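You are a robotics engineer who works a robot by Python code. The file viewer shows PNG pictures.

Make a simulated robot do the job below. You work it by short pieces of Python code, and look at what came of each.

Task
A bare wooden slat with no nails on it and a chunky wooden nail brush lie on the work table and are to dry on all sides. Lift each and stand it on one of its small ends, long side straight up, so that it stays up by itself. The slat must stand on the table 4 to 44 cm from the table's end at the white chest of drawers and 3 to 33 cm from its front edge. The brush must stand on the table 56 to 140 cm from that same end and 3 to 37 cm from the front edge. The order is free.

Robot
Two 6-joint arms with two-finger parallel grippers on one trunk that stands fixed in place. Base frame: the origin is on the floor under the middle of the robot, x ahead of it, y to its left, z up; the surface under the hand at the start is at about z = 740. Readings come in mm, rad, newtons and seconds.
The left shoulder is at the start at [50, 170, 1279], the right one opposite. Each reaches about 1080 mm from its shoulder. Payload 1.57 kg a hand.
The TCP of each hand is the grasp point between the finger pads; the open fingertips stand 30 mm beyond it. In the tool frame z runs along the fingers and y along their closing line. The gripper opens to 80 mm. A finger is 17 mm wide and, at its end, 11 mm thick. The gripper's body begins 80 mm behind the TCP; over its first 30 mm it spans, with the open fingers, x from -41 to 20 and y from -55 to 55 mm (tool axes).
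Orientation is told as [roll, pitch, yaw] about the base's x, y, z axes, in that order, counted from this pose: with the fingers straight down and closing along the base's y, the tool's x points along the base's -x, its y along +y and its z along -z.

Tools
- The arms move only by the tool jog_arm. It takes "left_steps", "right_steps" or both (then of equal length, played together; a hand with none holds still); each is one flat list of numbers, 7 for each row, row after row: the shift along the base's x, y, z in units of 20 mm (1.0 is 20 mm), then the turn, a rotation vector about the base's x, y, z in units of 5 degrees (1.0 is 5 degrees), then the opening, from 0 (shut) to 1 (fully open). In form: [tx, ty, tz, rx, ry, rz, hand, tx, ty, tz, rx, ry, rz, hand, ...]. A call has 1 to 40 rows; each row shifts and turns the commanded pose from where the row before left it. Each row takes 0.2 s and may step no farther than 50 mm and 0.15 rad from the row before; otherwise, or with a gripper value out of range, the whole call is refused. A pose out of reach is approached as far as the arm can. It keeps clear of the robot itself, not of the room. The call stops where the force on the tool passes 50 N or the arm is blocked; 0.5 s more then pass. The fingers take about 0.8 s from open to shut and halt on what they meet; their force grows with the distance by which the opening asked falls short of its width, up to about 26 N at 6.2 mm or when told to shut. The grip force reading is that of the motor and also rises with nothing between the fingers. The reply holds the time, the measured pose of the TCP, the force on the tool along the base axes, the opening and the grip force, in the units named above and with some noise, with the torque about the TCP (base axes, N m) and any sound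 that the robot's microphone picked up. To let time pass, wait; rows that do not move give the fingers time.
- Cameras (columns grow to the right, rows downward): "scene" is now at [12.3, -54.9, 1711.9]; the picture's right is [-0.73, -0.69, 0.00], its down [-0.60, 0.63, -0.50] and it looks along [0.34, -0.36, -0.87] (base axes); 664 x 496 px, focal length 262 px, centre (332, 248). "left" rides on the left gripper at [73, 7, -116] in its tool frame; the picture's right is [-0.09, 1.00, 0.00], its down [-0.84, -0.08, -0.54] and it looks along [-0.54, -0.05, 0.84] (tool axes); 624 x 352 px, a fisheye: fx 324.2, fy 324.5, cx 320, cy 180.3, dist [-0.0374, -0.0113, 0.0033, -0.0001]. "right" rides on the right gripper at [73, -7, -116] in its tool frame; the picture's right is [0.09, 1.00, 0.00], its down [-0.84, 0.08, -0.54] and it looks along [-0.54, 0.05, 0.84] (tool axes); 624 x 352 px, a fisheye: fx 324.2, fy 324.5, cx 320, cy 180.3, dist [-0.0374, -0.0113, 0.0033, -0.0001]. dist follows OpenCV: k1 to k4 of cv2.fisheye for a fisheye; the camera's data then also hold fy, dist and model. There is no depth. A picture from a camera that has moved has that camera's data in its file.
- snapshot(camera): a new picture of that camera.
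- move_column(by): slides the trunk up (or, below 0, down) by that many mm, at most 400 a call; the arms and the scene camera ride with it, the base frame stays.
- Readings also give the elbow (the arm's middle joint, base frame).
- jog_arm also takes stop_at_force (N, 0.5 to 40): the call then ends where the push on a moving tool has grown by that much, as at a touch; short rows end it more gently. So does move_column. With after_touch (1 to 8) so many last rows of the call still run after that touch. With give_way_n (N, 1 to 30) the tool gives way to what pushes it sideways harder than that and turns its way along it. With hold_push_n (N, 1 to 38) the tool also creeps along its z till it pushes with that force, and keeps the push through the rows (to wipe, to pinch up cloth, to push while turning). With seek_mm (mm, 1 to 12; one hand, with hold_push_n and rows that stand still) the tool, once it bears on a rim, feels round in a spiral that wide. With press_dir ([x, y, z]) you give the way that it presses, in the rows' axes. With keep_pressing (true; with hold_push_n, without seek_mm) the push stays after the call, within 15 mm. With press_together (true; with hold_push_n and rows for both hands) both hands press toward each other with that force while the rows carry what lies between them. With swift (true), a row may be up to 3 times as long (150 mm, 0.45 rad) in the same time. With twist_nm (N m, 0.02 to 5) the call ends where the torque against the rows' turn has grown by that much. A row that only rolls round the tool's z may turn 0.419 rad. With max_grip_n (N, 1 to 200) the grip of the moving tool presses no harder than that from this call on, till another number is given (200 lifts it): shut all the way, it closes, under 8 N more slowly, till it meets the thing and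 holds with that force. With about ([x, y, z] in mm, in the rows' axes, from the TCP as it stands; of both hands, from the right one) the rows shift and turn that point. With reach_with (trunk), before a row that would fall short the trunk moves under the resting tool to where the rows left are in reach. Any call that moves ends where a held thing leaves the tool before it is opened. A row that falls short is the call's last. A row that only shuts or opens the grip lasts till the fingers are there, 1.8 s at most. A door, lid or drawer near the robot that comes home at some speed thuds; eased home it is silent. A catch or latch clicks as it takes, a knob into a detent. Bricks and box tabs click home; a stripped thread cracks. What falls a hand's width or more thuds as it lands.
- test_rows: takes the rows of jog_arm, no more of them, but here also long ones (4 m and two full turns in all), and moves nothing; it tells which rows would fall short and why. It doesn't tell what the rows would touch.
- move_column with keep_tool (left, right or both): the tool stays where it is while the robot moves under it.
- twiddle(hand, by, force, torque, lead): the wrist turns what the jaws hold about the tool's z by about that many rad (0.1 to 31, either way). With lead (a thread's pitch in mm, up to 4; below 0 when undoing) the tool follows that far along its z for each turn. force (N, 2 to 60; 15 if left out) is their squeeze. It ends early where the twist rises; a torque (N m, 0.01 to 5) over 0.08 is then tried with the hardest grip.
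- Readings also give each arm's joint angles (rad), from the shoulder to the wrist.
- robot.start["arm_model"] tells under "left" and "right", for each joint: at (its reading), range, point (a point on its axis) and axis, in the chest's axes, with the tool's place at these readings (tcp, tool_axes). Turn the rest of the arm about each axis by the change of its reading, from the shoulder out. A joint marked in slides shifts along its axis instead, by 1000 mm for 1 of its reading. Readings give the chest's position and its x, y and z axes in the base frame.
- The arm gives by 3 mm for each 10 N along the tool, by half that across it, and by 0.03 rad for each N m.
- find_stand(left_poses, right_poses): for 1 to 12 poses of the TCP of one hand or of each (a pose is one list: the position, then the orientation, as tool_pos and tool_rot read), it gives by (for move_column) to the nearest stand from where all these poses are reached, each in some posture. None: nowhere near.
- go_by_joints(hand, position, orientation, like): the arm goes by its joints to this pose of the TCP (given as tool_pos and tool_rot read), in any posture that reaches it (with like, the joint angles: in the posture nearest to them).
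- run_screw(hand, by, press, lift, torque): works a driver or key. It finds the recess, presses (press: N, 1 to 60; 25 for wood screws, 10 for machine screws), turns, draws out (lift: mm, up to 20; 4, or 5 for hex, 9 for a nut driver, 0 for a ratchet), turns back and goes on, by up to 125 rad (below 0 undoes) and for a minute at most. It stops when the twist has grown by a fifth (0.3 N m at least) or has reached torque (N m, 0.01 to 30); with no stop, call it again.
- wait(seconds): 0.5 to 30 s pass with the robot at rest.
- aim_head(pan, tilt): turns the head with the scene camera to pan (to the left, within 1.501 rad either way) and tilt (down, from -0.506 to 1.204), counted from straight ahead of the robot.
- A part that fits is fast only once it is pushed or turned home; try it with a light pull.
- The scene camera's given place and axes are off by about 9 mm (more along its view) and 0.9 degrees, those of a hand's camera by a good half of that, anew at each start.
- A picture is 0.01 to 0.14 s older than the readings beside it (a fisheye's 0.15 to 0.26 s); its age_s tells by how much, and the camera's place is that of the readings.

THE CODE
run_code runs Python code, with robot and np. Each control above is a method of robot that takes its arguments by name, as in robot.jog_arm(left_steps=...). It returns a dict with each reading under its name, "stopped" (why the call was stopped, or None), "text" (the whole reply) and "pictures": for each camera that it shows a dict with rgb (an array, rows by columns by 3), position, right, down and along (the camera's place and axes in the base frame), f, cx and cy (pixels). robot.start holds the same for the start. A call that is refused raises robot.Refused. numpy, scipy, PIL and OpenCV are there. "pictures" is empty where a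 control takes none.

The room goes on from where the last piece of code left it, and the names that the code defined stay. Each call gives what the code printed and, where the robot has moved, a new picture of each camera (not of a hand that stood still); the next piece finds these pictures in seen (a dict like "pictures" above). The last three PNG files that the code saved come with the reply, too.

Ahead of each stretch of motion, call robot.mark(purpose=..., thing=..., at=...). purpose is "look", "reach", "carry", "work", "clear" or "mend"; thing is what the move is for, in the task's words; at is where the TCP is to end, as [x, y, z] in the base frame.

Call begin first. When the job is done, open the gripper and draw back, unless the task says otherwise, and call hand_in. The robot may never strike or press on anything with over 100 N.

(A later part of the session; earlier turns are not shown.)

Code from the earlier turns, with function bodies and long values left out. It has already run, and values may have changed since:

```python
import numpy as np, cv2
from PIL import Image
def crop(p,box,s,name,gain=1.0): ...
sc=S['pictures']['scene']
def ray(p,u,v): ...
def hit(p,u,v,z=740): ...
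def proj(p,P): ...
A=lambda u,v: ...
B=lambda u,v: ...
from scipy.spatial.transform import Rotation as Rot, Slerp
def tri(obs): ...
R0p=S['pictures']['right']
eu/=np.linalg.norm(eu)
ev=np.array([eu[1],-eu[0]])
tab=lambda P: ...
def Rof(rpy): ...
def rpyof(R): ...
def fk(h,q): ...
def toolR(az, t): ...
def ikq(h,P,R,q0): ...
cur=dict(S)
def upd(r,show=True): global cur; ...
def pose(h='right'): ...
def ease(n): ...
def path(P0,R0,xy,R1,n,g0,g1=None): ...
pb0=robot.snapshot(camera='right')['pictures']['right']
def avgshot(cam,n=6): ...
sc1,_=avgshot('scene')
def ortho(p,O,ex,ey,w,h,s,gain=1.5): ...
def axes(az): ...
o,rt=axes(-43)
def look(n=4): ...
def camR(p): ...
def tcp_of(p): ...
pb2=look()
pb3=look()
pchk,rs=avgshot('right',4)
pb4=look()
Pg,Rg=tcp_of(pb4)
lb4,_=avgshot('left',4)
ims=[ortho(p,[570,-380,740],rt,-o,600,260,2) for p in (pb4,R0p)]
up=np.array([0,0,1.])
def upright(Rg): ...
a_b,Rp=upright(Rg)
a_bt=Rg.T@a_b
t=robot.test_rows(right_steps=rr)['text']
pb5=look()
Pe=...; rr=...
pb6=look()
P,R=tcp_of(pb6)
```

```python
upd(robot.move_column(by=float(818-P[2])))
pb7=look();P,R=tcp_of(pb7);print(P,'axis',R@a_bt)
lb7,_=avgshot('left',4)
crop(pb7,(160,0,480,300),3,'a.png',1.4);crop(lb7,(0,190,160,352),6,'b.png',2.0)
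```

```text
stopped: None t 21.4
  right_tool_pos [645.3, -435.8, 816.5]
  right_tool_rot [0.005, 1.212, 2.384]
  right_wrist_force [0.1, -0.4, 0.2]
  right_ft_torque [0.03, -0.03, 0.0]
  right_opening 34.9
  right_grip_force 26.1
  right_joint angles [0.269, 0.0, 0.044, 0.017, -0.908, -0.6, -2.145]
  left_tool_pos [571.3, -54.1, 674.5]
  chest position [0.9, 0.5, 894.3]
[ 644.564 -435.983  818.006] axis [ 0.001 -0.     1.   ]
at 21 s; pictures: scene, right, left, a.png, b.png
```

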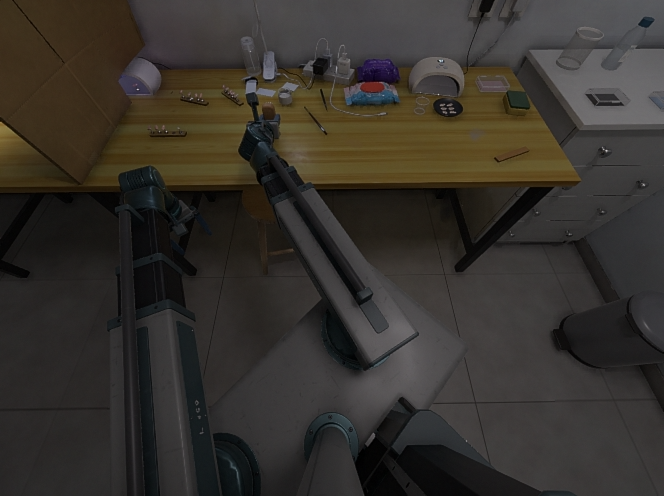

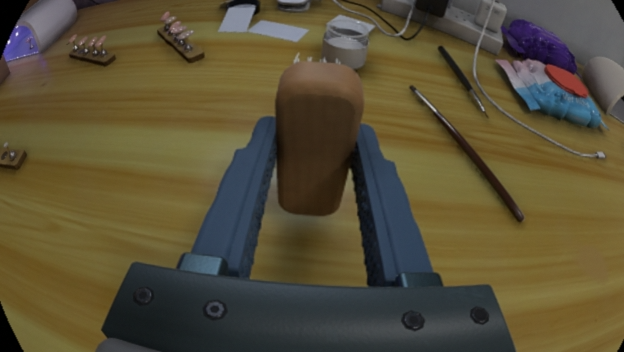

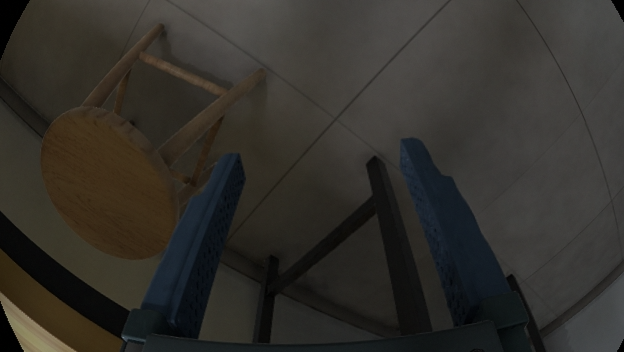

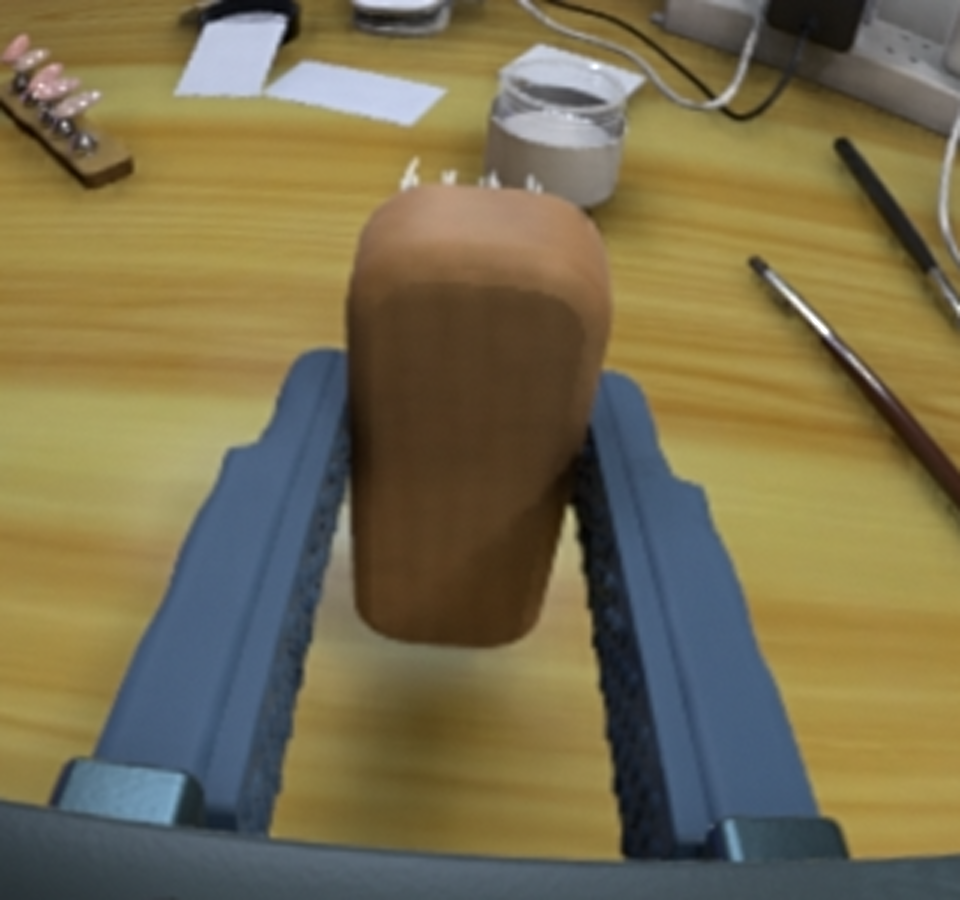

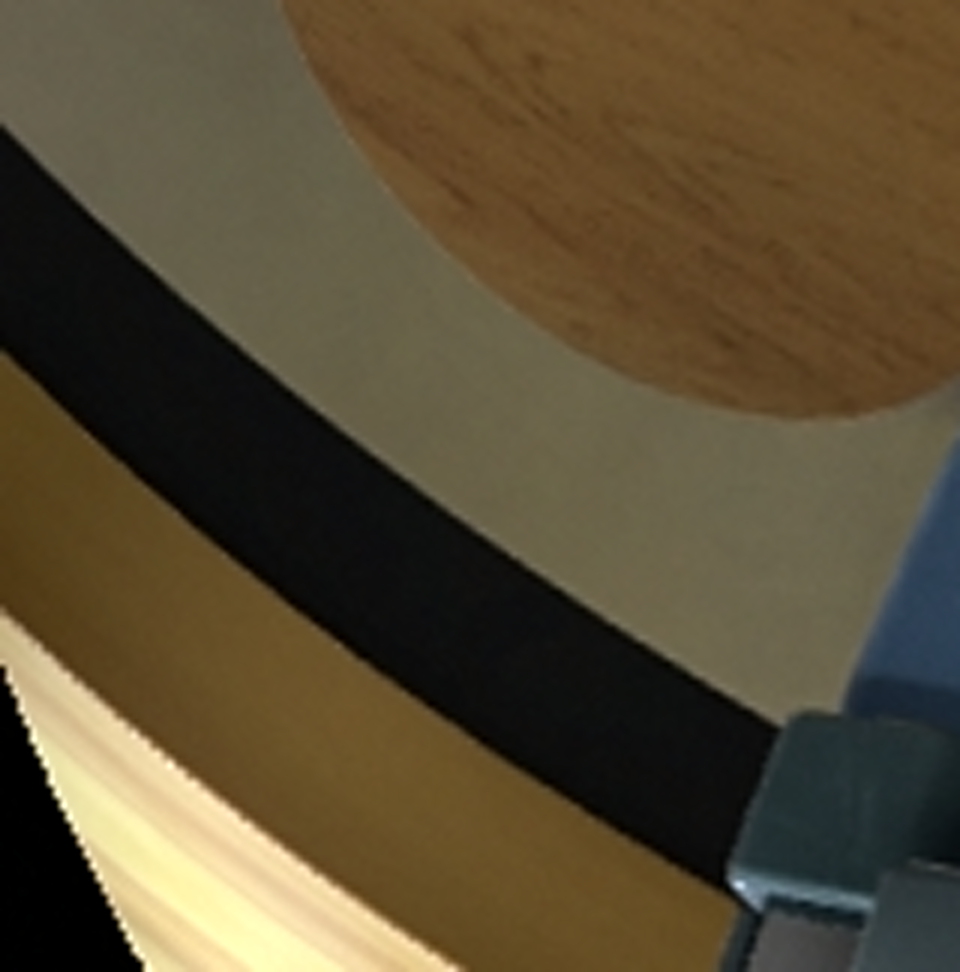

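```python
r=upd(robot.move_column(by=-30,stop_at_force=2.0));print(r['text'])
pb8=look();P,R=tcp_of(pb8);print(P,'axis',R@a_bt)
def strip(ps,box,s,name,g=1.5):
    Image.fromarray(np.clip(np.hstack([cv2.resize(p['rgb'][box[1]:box[3],box[0]:box[2]].astype(np.float32),None,fx=s,fy=s,interpolation=cv2.INTER_CUBIC) for p in ps])*g,0,255).astype(np.uint8)).save(name)
strip((pb7,pb8),(240,40,400,280),4,'a.png')
```

```text
stopped: the force on the tool changed by as much as was asked; the commanded pose is now the measured one t 23.3
  right_tool_pos [645.7, -435.8, 798.8]
  right_tool_rot [0.003, 1.212, 2.384]
  right_wrist_force [0.4, 0.1, 0.3]
  right_ft_torque [0.0, -0.05, -0.01]
  right_opening 34.9
  right_grip_force 26.2
  right_joint angles [0.269, 0.0, 0.044, 0.017, -0.906, -0.602, -2.145]
  left_tool_pos [570.6, -53.1, 656.3]
  chest position [1.6, -1.2, 877.0]
time: 23.3
left_tool_pos: [570.6, -53.1, 656.3]
left_tool_rot: [0.0, 0.001, -0.001]
left_wrist_force: [-0.3, 0.3, 0.7]
left_ft_torque: [0.0, 0.0, 0.03]
left_opening: 80.1
left_grip_force: 0.2
left_joint angles: [-0.403, 0.0, 0.072, 0.094, 0.0, -1.573, 0.403]
left_elbow: [476.2, -10.8, 879.5]
right_tool_pos: [645.7, -435.8, 798.8]
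right_tool_rot: [0.003, 1.212, 2.384]
right_wrist_force: [0.4, 0.1, 0.3]
right_ft_torque: [0.0, -0.05, -0.01]
right_opening: 34.9
right_grip_force: 26.2
right_joint angles: [0.269, 0.0, 0.044, 0.017, -0.906, -0.602, -2.145]
right_elbow: [395.5, -263.8, 877.5]
trunk travel left (down, up): [-382.0, 588.0]
chest position: [1.6, -1.2, 877.0]
chest axes: [[1.0, 0.0, -0.0011], [0.0, 1.0, 0.0005], [0.0011, -0.0005, 1.0]]
head pan, tilt: [-0.812, 1.051]
stopped: the force on the tool changed by as much as was asked; the commanded pose is now the measured one
[ 644.843 -435.993  798.859] axis [0.003 0.001 1.   ]
at 23 s; pictures: scene, right, left, a.png
```

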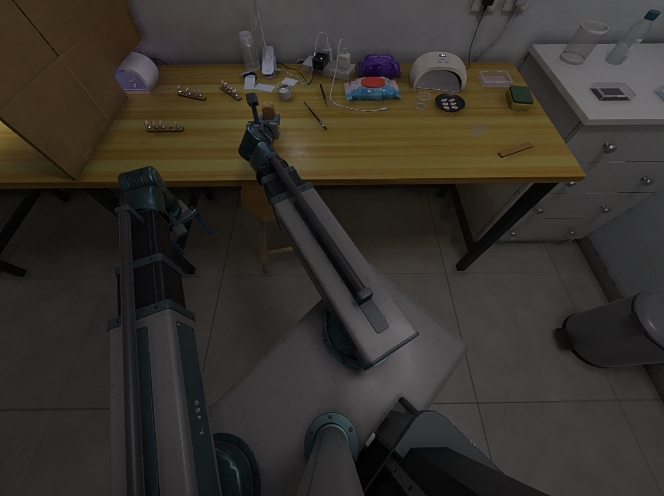

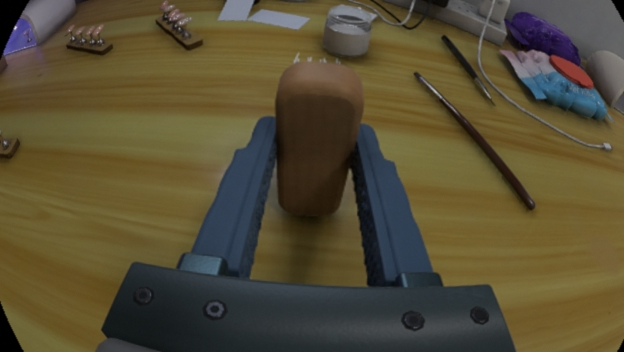

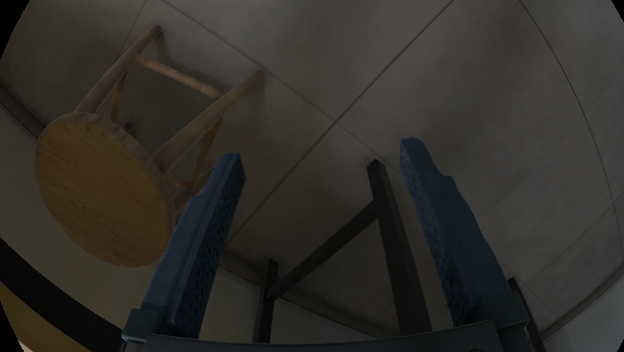

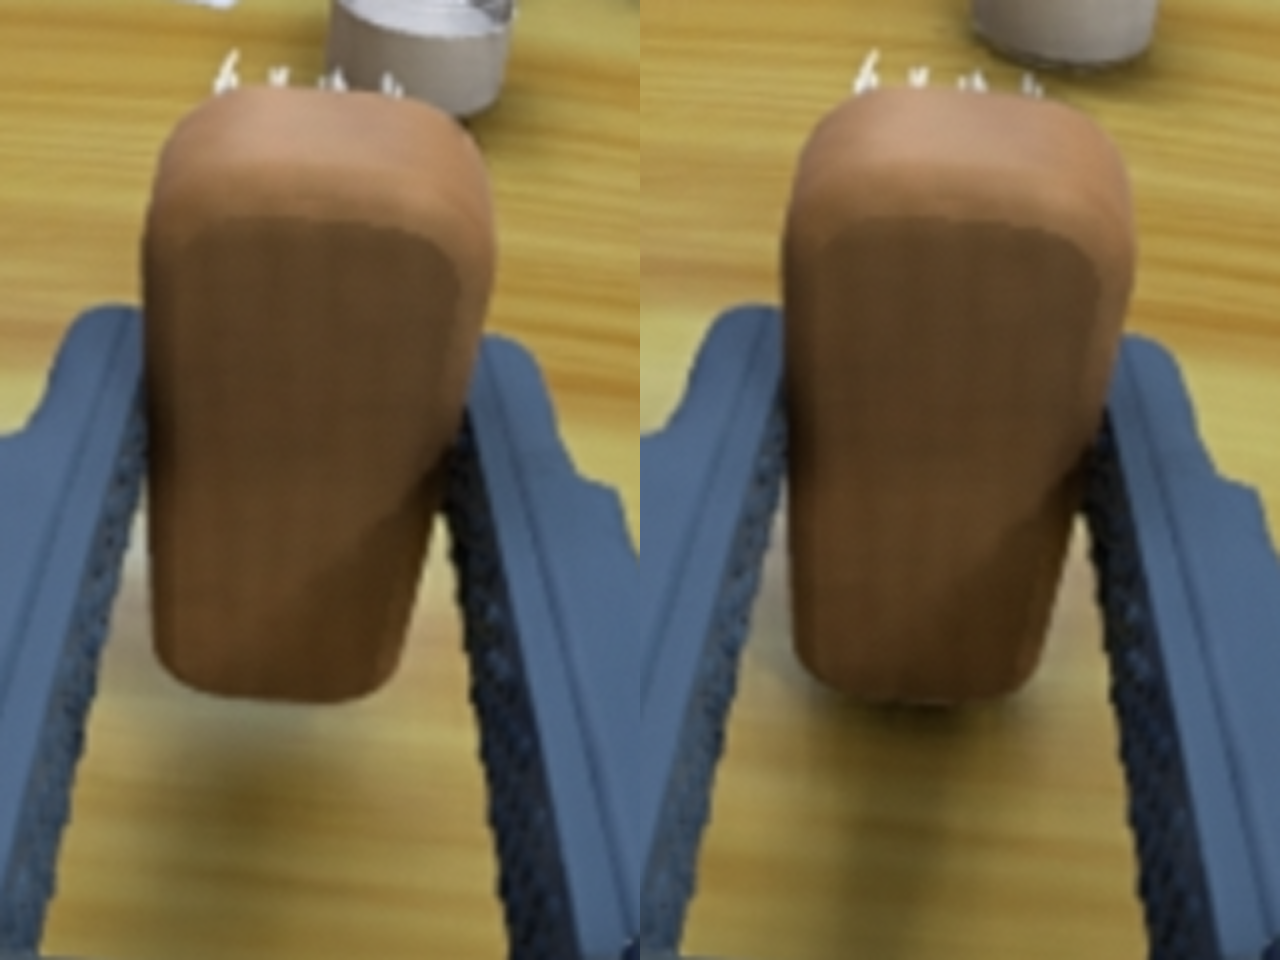

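```python
robot.mark(purpose='clear',thing='nail brush',at=[645,-436,1000])
rows=[]
for g in (0.42,0.5,0.65,0.85,1.0,1.0): rows+=[0,0,0,0,0,0,g]
upd(robot.jog_arm(right_steps=rows))
pb9=look()
strip((pb8,pb9),(220,40,420,280),3.5,'a.png')
sc9,_=avgshot('scene')
crop(sc9,(470,120,600,200),9,'b.png',1.8)
ims=[ortho(p,[60,-940,742],np.r_[-eu,0],np.r_[-ev,0],400,300,1.5) for p in (sc,sc1,sc9,pb0)]
Image.fromarray(np.vstack([np.hstack(ims[:2]),np.hstack(ims[2:])])).save('c.png')
```

```text
stopped: None t 25.3
  right_tool_pos [645.4, -435.9, 798.5]
  right_tool_rot [0.006, 1.21, 2.386]
  right_wrist_force [0.3, 0.5, -0.6]
  right_ft_torque [-0.03, -0.03, 0.04]
  right_opening 79.7
  right_grip_force 0.0
  right_joint angles [0.269, 0.0, 0.044, 0.017, -0.902, -0.602, -2.149]
  left_tool_pos [570.6, -53.2, 656.3]
  chest position [1.6, -1.2, 877.0]
at 25 s; pictures: scene, right, a.png, b.png, c.png
```

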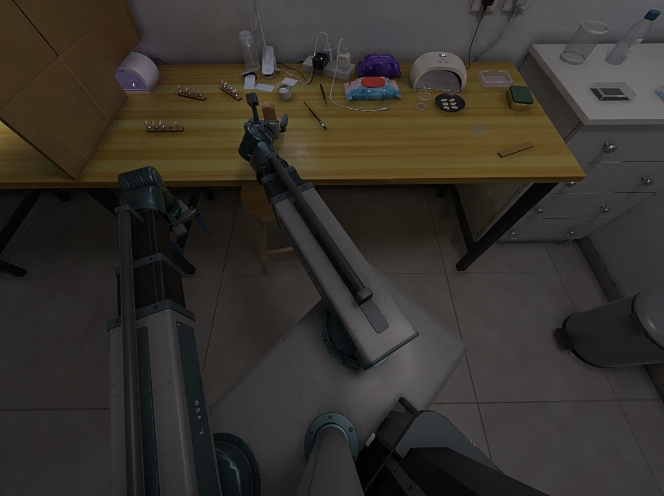

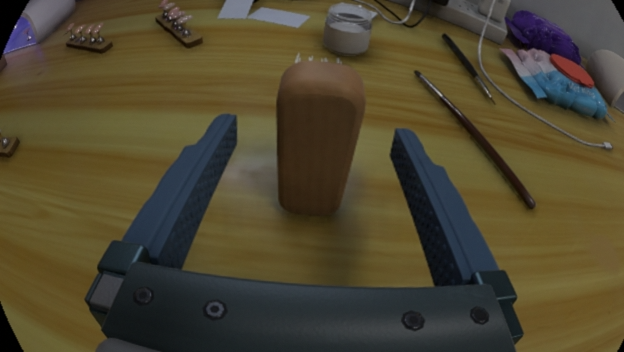

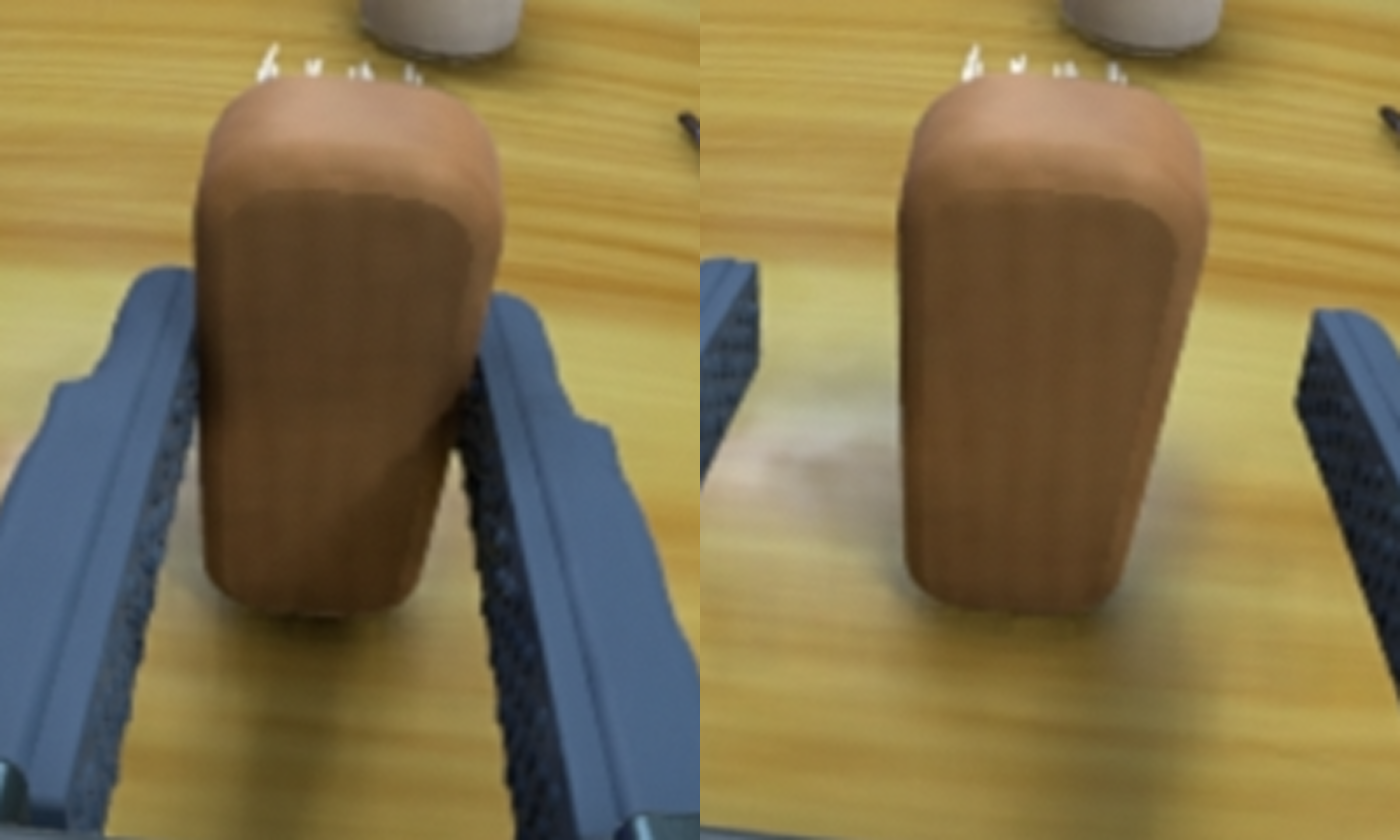

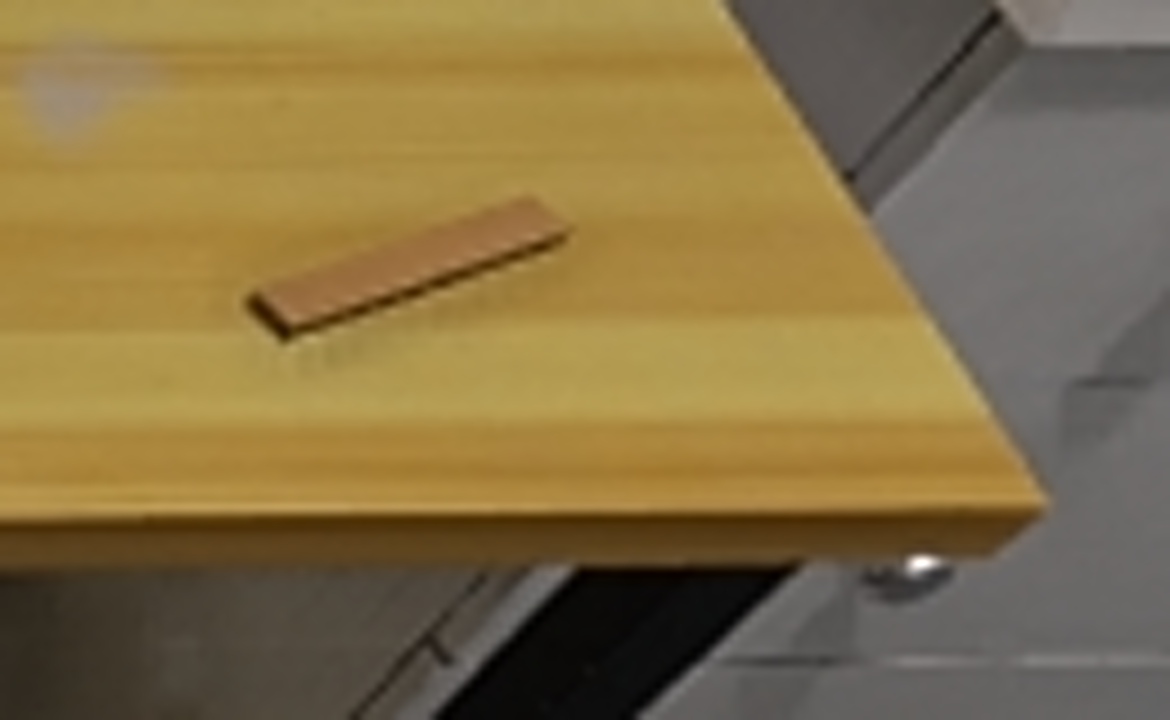

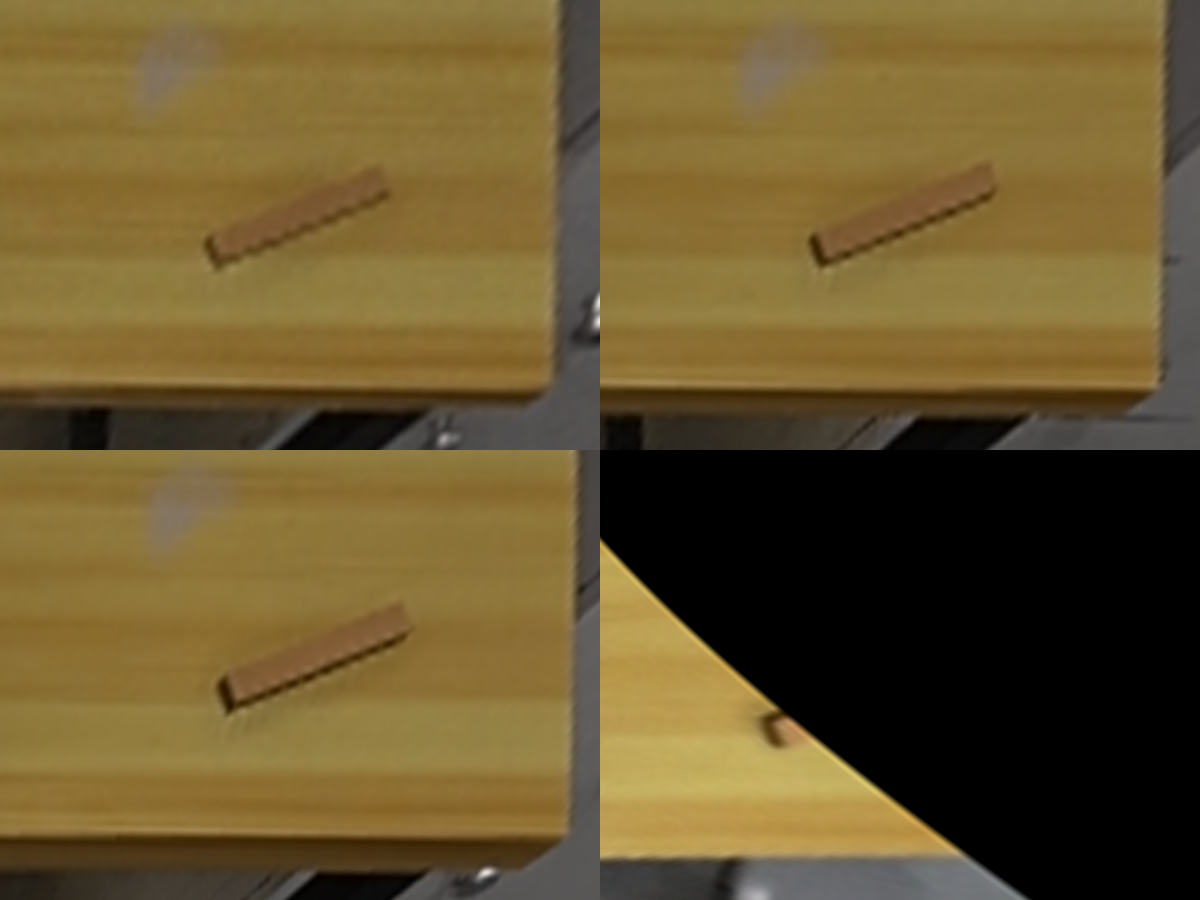

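```python
upd(robot.move_column(by=210))
pb10=look();P,R=tcp_of(pb10)
rr,Pe=path(P,R,[57,-940],toolR(-112.5,0),26,1,0.7)
t=robot.test_rows(right_steps=rr)['text'];print(t,Pe,np.abs(np.array(rr).reshape(-1,7)).max(0))
tr=P+np.cumsum(np.array(rr).reshape(-1,7)[:,:3]*20,0)
print([(np.round(tab(x)).tolist(),round(x[2])) for x in tr[::3]])
if 'every row' in t and cur['stopped'] is None:
    robot.mark(purpose='reach',thing='wooden slat',at=[57,-940,771])
    upd(robot.jog_arm(right_steps=rr+[0,0,0,0,0,0,0.7]))
    ps1=look(6);P,R=tcp_of(ps1);print(P,rpyof(R))
    crop(ps1,(0,0,624,352),2,'b.png',1.4)
crop(pb10,(0,0,624,352),2,'a.png',1.4)
```

```text
stopped: None t 28.1
  right_tool_pos [646.1, -436.3, 1009.1]
  right_tool_rot [0.008, 1.21, 2.386]
  right_wrist_force [0.2, 0.4, -0.3]
  right_ft_torque [0.03, -0.01, -0.01]
  right_opening 79.7
  right_grip_force 0.0
  right_joint angles [0.271, 0.0, 0.044, 0.017, -0.902, -0.602, -2.15]
  left_tool_pos [572.4, -53.1, 865.9]
  chest position [1.2, -1.3, 1087.4]
every row is in reach [  57.    -940.     866.054] [1.548 1.344 0.471 0.73  0.152 0.609 0.988]
[([923.0, 157.0], 1005), ([850.0, 162.0], 988), ([748.0, 164.0], 963), ([631.0, 161.0], 935), ([510.0, 151.0], 909), ([397.0, 138.0], 887), ([301.0, 124.0], 874), ([225.0, 112.0], 868), ([176.0, 105.0], 866)]
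stopped: None t 33.8
  right_tool_pos [56.5, -938.2, 864.7]
  right_tool_rot [0.003, -0.005, 1.18]
  right_wrist_force [0.2, -0.8, -1.1]
  right_ft_torque [0.02, 0.0, -0.01]
  right_opening 56.9
  right_grip_force 0.1
  right_joint angles [1.562, 0.0, 0.195, 0.173, 0.0, -1.573, -2.742]
  left_tool_pos [569.8, -52.0, 865.8]
  chest position [-0.0, -0.4, 1087.4]
[  55.427 -940.87   864.587] [ 0.003 -0.002  1.178]
at 34 s; pictures: scene, right, left, b.png, a.png
```

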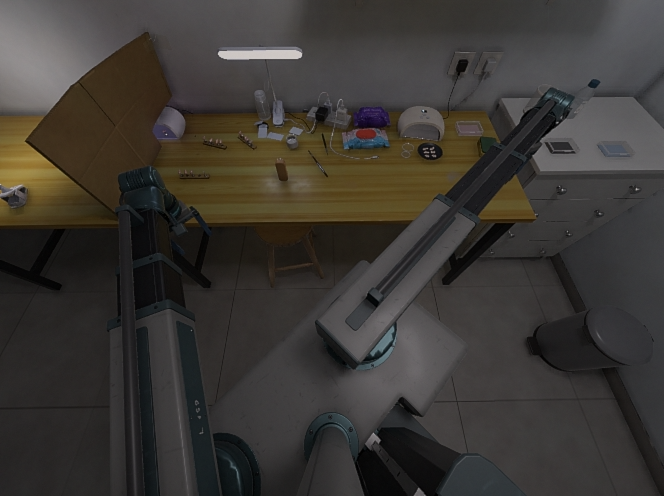

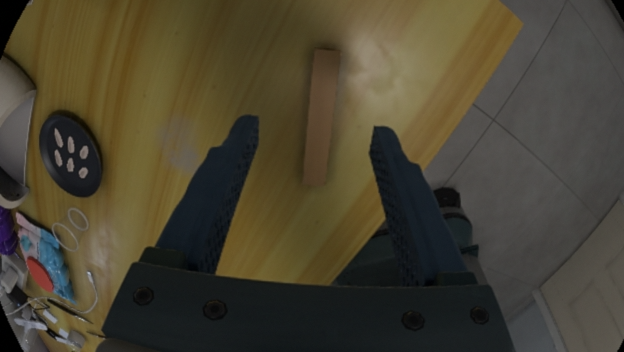

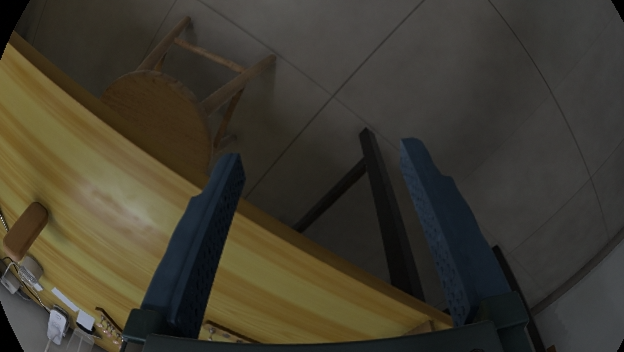

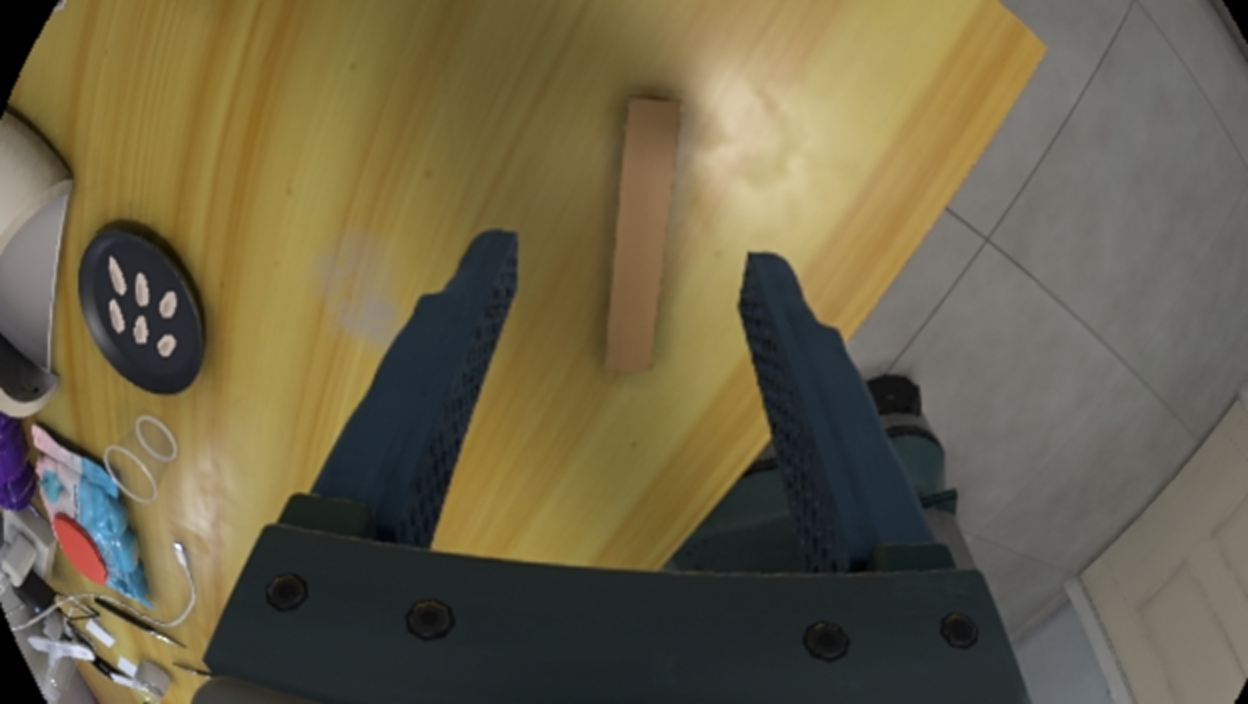

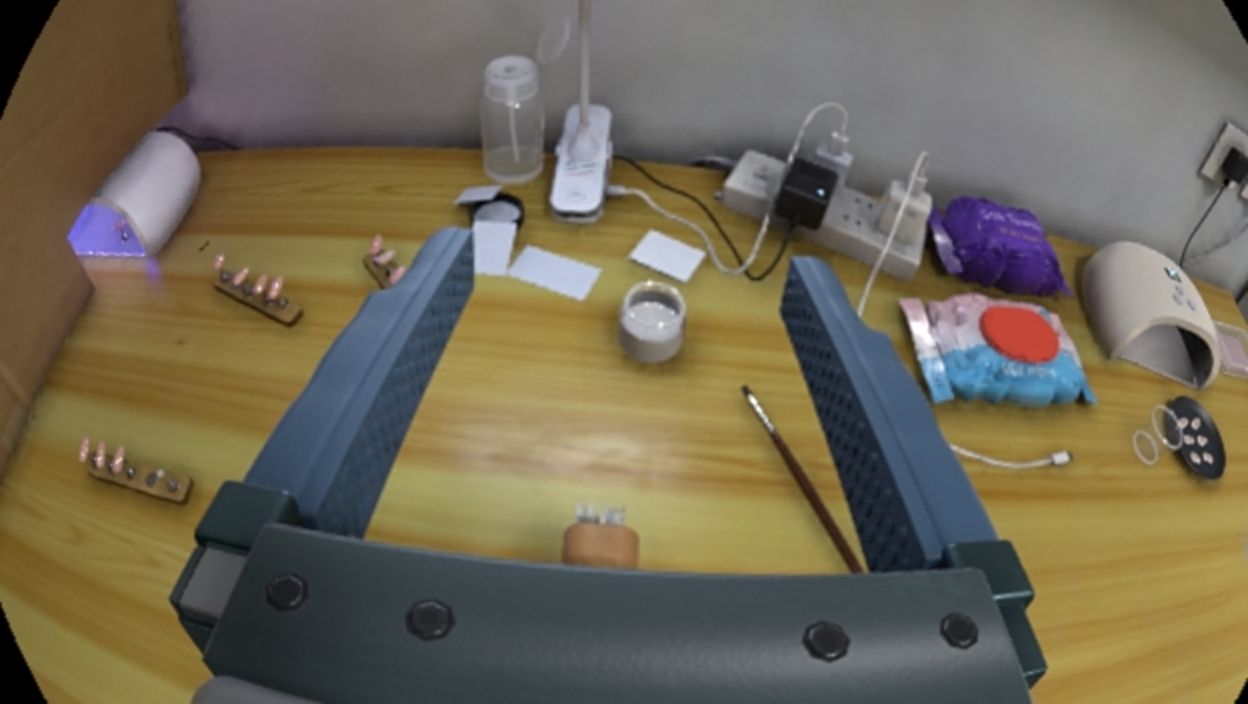

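```python
upd(robot.move_column(by=-75))
ps2=look(8);P,R=tcp_of(ps2);print(P,rpyof(R))
o,rt=axes(-112.5)
O=np.array([64.,-922,745])
ims=[ortho(p,O,rt,-o,100,170,6) for p in (ps1,ps2)]
Image.fromarray(np.hstack(ims)).save('a.png')
print('TCP rel',(P-O)@o,(P-O)@rt, 'cam',(ps2['position']-O)@o,(ps2['position']-O)@rt,ps1['position'],ps2['position'])
crop(ps2,(0,0,624,352),2,'b.png',1.4)
```

```text
stopped: None t 35.2
  right_tool_pos [55.0, -940.9, 791.9]
  right_tool_rot [0.003, -0.003, 1.18]
  right_wrist_force [-0.9, -0.8, 0.1]
  right_ft_torque [0.0, -0.01, 0.04]
  right_opening 56.9
  right_grip_force 0.0
  right_joint angles [1.562, 0.0, 0.195, 0.173, -0.002, -1.571, -2.742]
  left_tool_pos [570.0, -52.5, 791.8]
  chest position [-0.4, -0.8, 1012.1]
[  55.211 -939.414  790.051] [ 0.002 -0.002  1.179]
TCP rel 19.45220520911497 1.4562521114959706 cam 92.619543001902 -5.56778718332635 [   33.9 -1011.4   981.4] [   33.7 -1009.7   906.8]
at 35 s; pictures: scene, right, left, a.png, b.png
```

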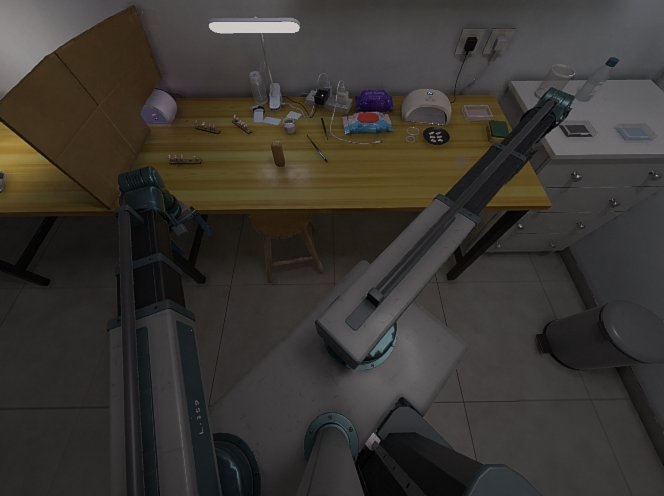

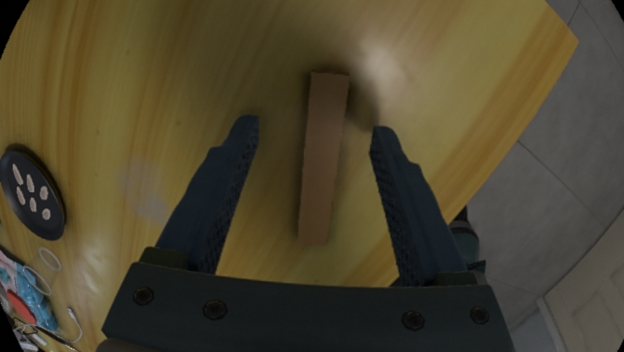

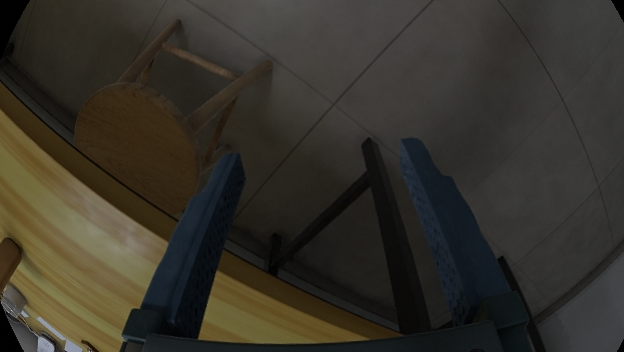

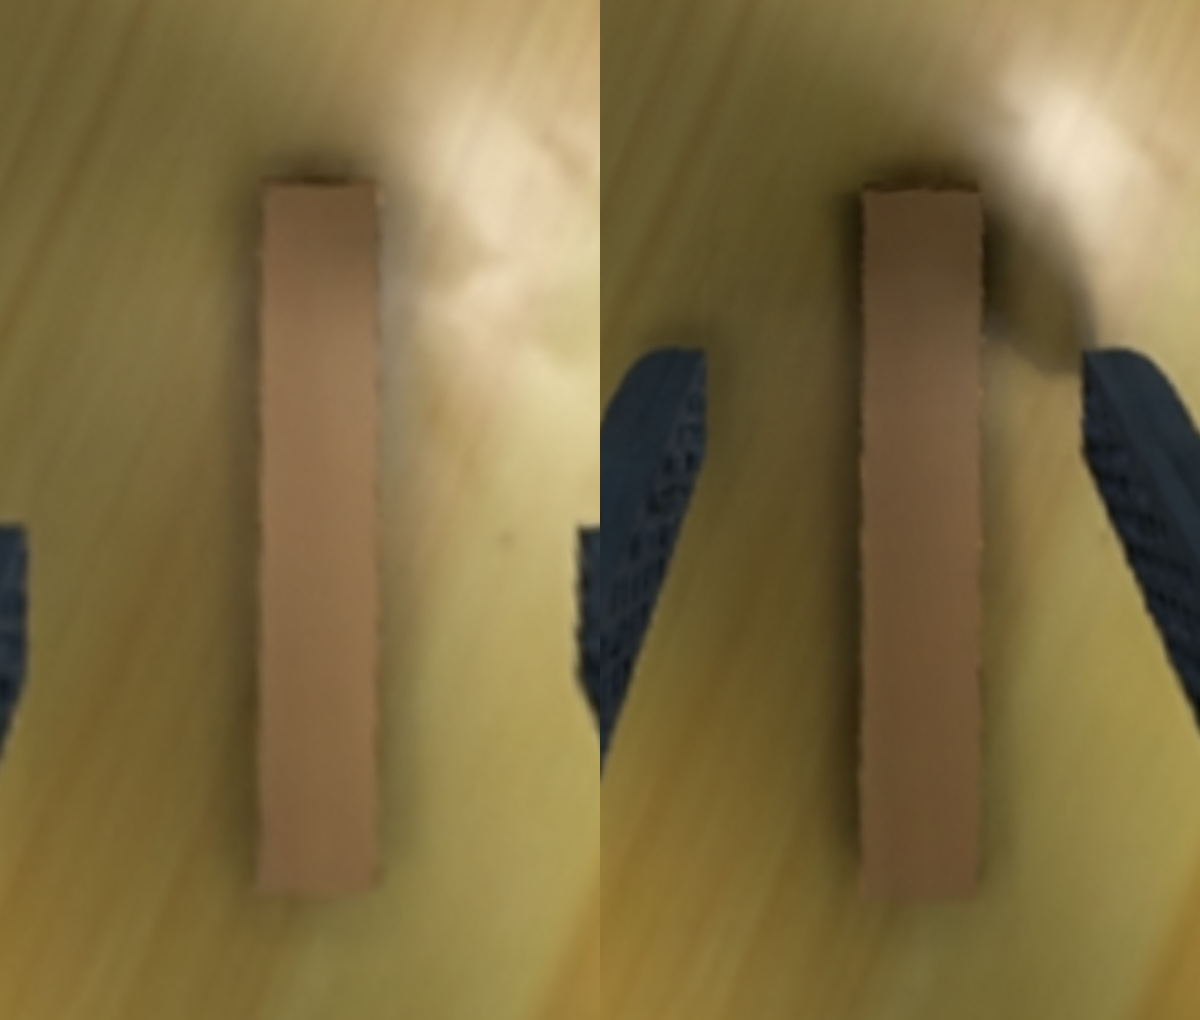

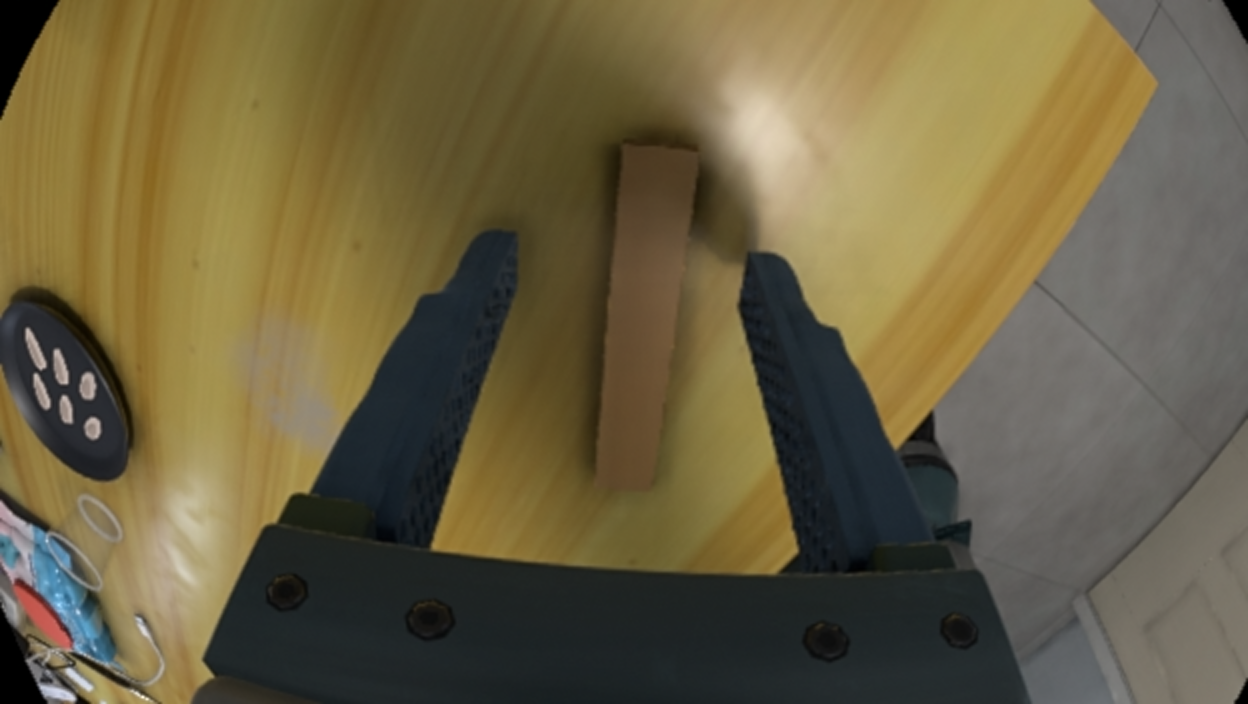

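```python
d=4.9*rt-2*o
upd(robot.jog_arm(right_steps=[float(d[0]/40),float(d[1]/40),0,0,0,0,0.55]*2))
r=upd(robot.move_column(by=-22,stop_at_force=2.0))
ps3=look(8);P,R=tcp_of(ps3);print(P,rpyof(R))
ims=[ortho(p,O,rt,-o,100,170,6,1.8) for p in (ps2,ps3)]
Image.fromarray(np.hstack(ims)).save('a.png')
```

```text
stopped: None t 36.6
  right_tool_pos [54.2, -936.1, 790.4]
  right_tool_rot [0.005, -0.003, 1.18]
  right_wrist_force [0.4, -0.7, 0.3]
  right_ft_torque [0.0, -0.05, -0.03]
  right_opening 44.0
  right_grip_force 0.1
  right_joint angles [1.566, 0.0, 0.194, 0.171, -0.002, -1.573, -2.745]
  left_tool_pos [570.1, -52.6, 791.7]
  chest position [-0.3, -0.8, 1012.1]
stopped: the force on the tool changed by as much as was asked; the commanded pose is now the measured one t 38.7
  right_tool_pos [54.4, -935.3, 770.6]
  right_tool_rot [0.003, -0.003, 1.18]
  right_wrist_force [0.2, -0.5, 0.6]
  right_ft_torque [-0.05, -0.06, -0.03]
  right_opening 44.0
  right_grip_force 0.3
  right_joint angles [1.567, 0.0, 0.194, 0.171, 0.0, -1.571, -2.747]
  left_tool_pos [571.2, -53.7, 770.6]
  chest position [0.0, -0.7, 991.2]
[  53.066 -936.83   769.876] [-0.    -0.002  1.18 ]
at 39 s; pictures: scene, right, left, a.png
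```

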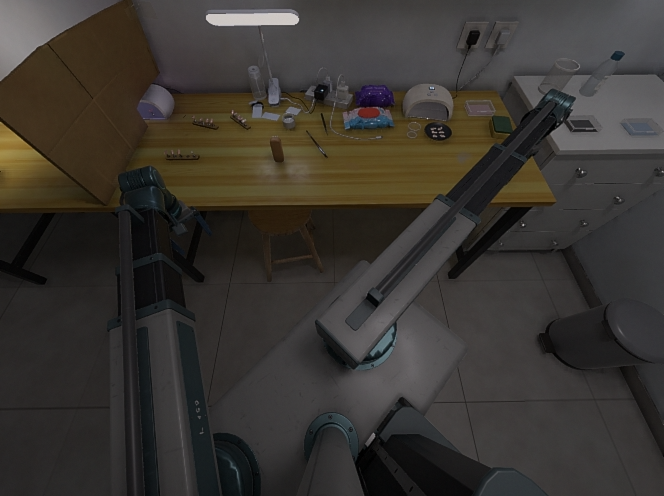

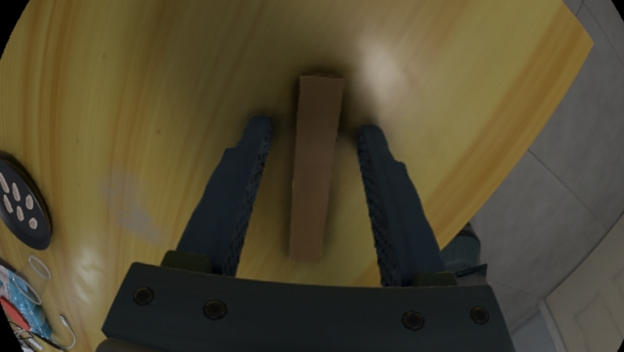

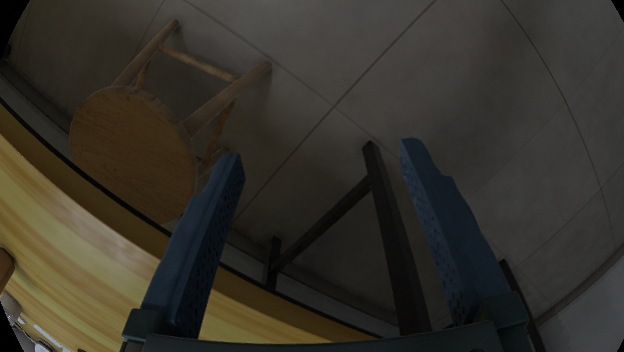

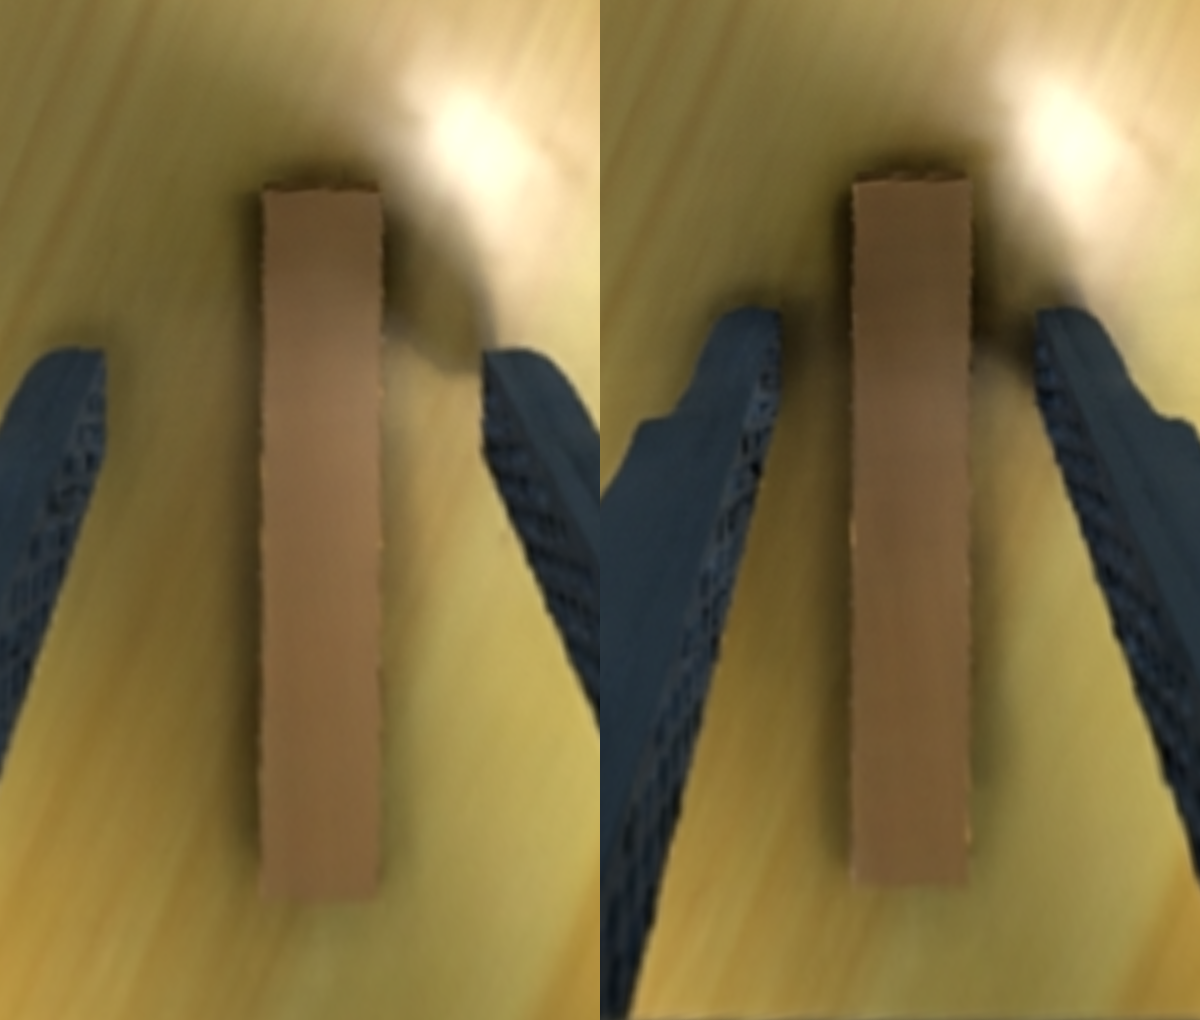

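```python
upd(robot.jog_arm(right_steps=[0,0,0,0,0,0,0.0, 0,0,0,0,0,0,0.0],max_grip_n=15))
ps4=look(8);Pg,Rg=tcp_of(ps4);print(Pg,rpyof(Rg))
ims=[ortho(p,O,rt,-o,100,170,6,1.8) for p in (ps3,ps4)]
Image.fromarray(np.hstack(ims)).save('a.png')
```

```text
stopped: None t 41.0
  right_tool_pos [53.6, -934.6, 770.0]
  right_tool_rot [0.005, -0.006, 1.18]
  right_wrist_force [0.1, -0.5, 0.1]
  right_ft_torque [-0.01, 0.02, -0.01]
  right_opening 19.2
  right_grip_force 15.2
  right_joint angles [1.566, 0.0, 0.194, 0.171, -0.002, -1.574, -2.745]
  left_tool_pos [570.8, -53.5, 770.7]
  chest position [0.0, -0.7, 991.3]
[  53.864 -935.092  770.041] [ 0.002 -0.004  1.179]
at 41 s; pictures: scene, right, a.png
```

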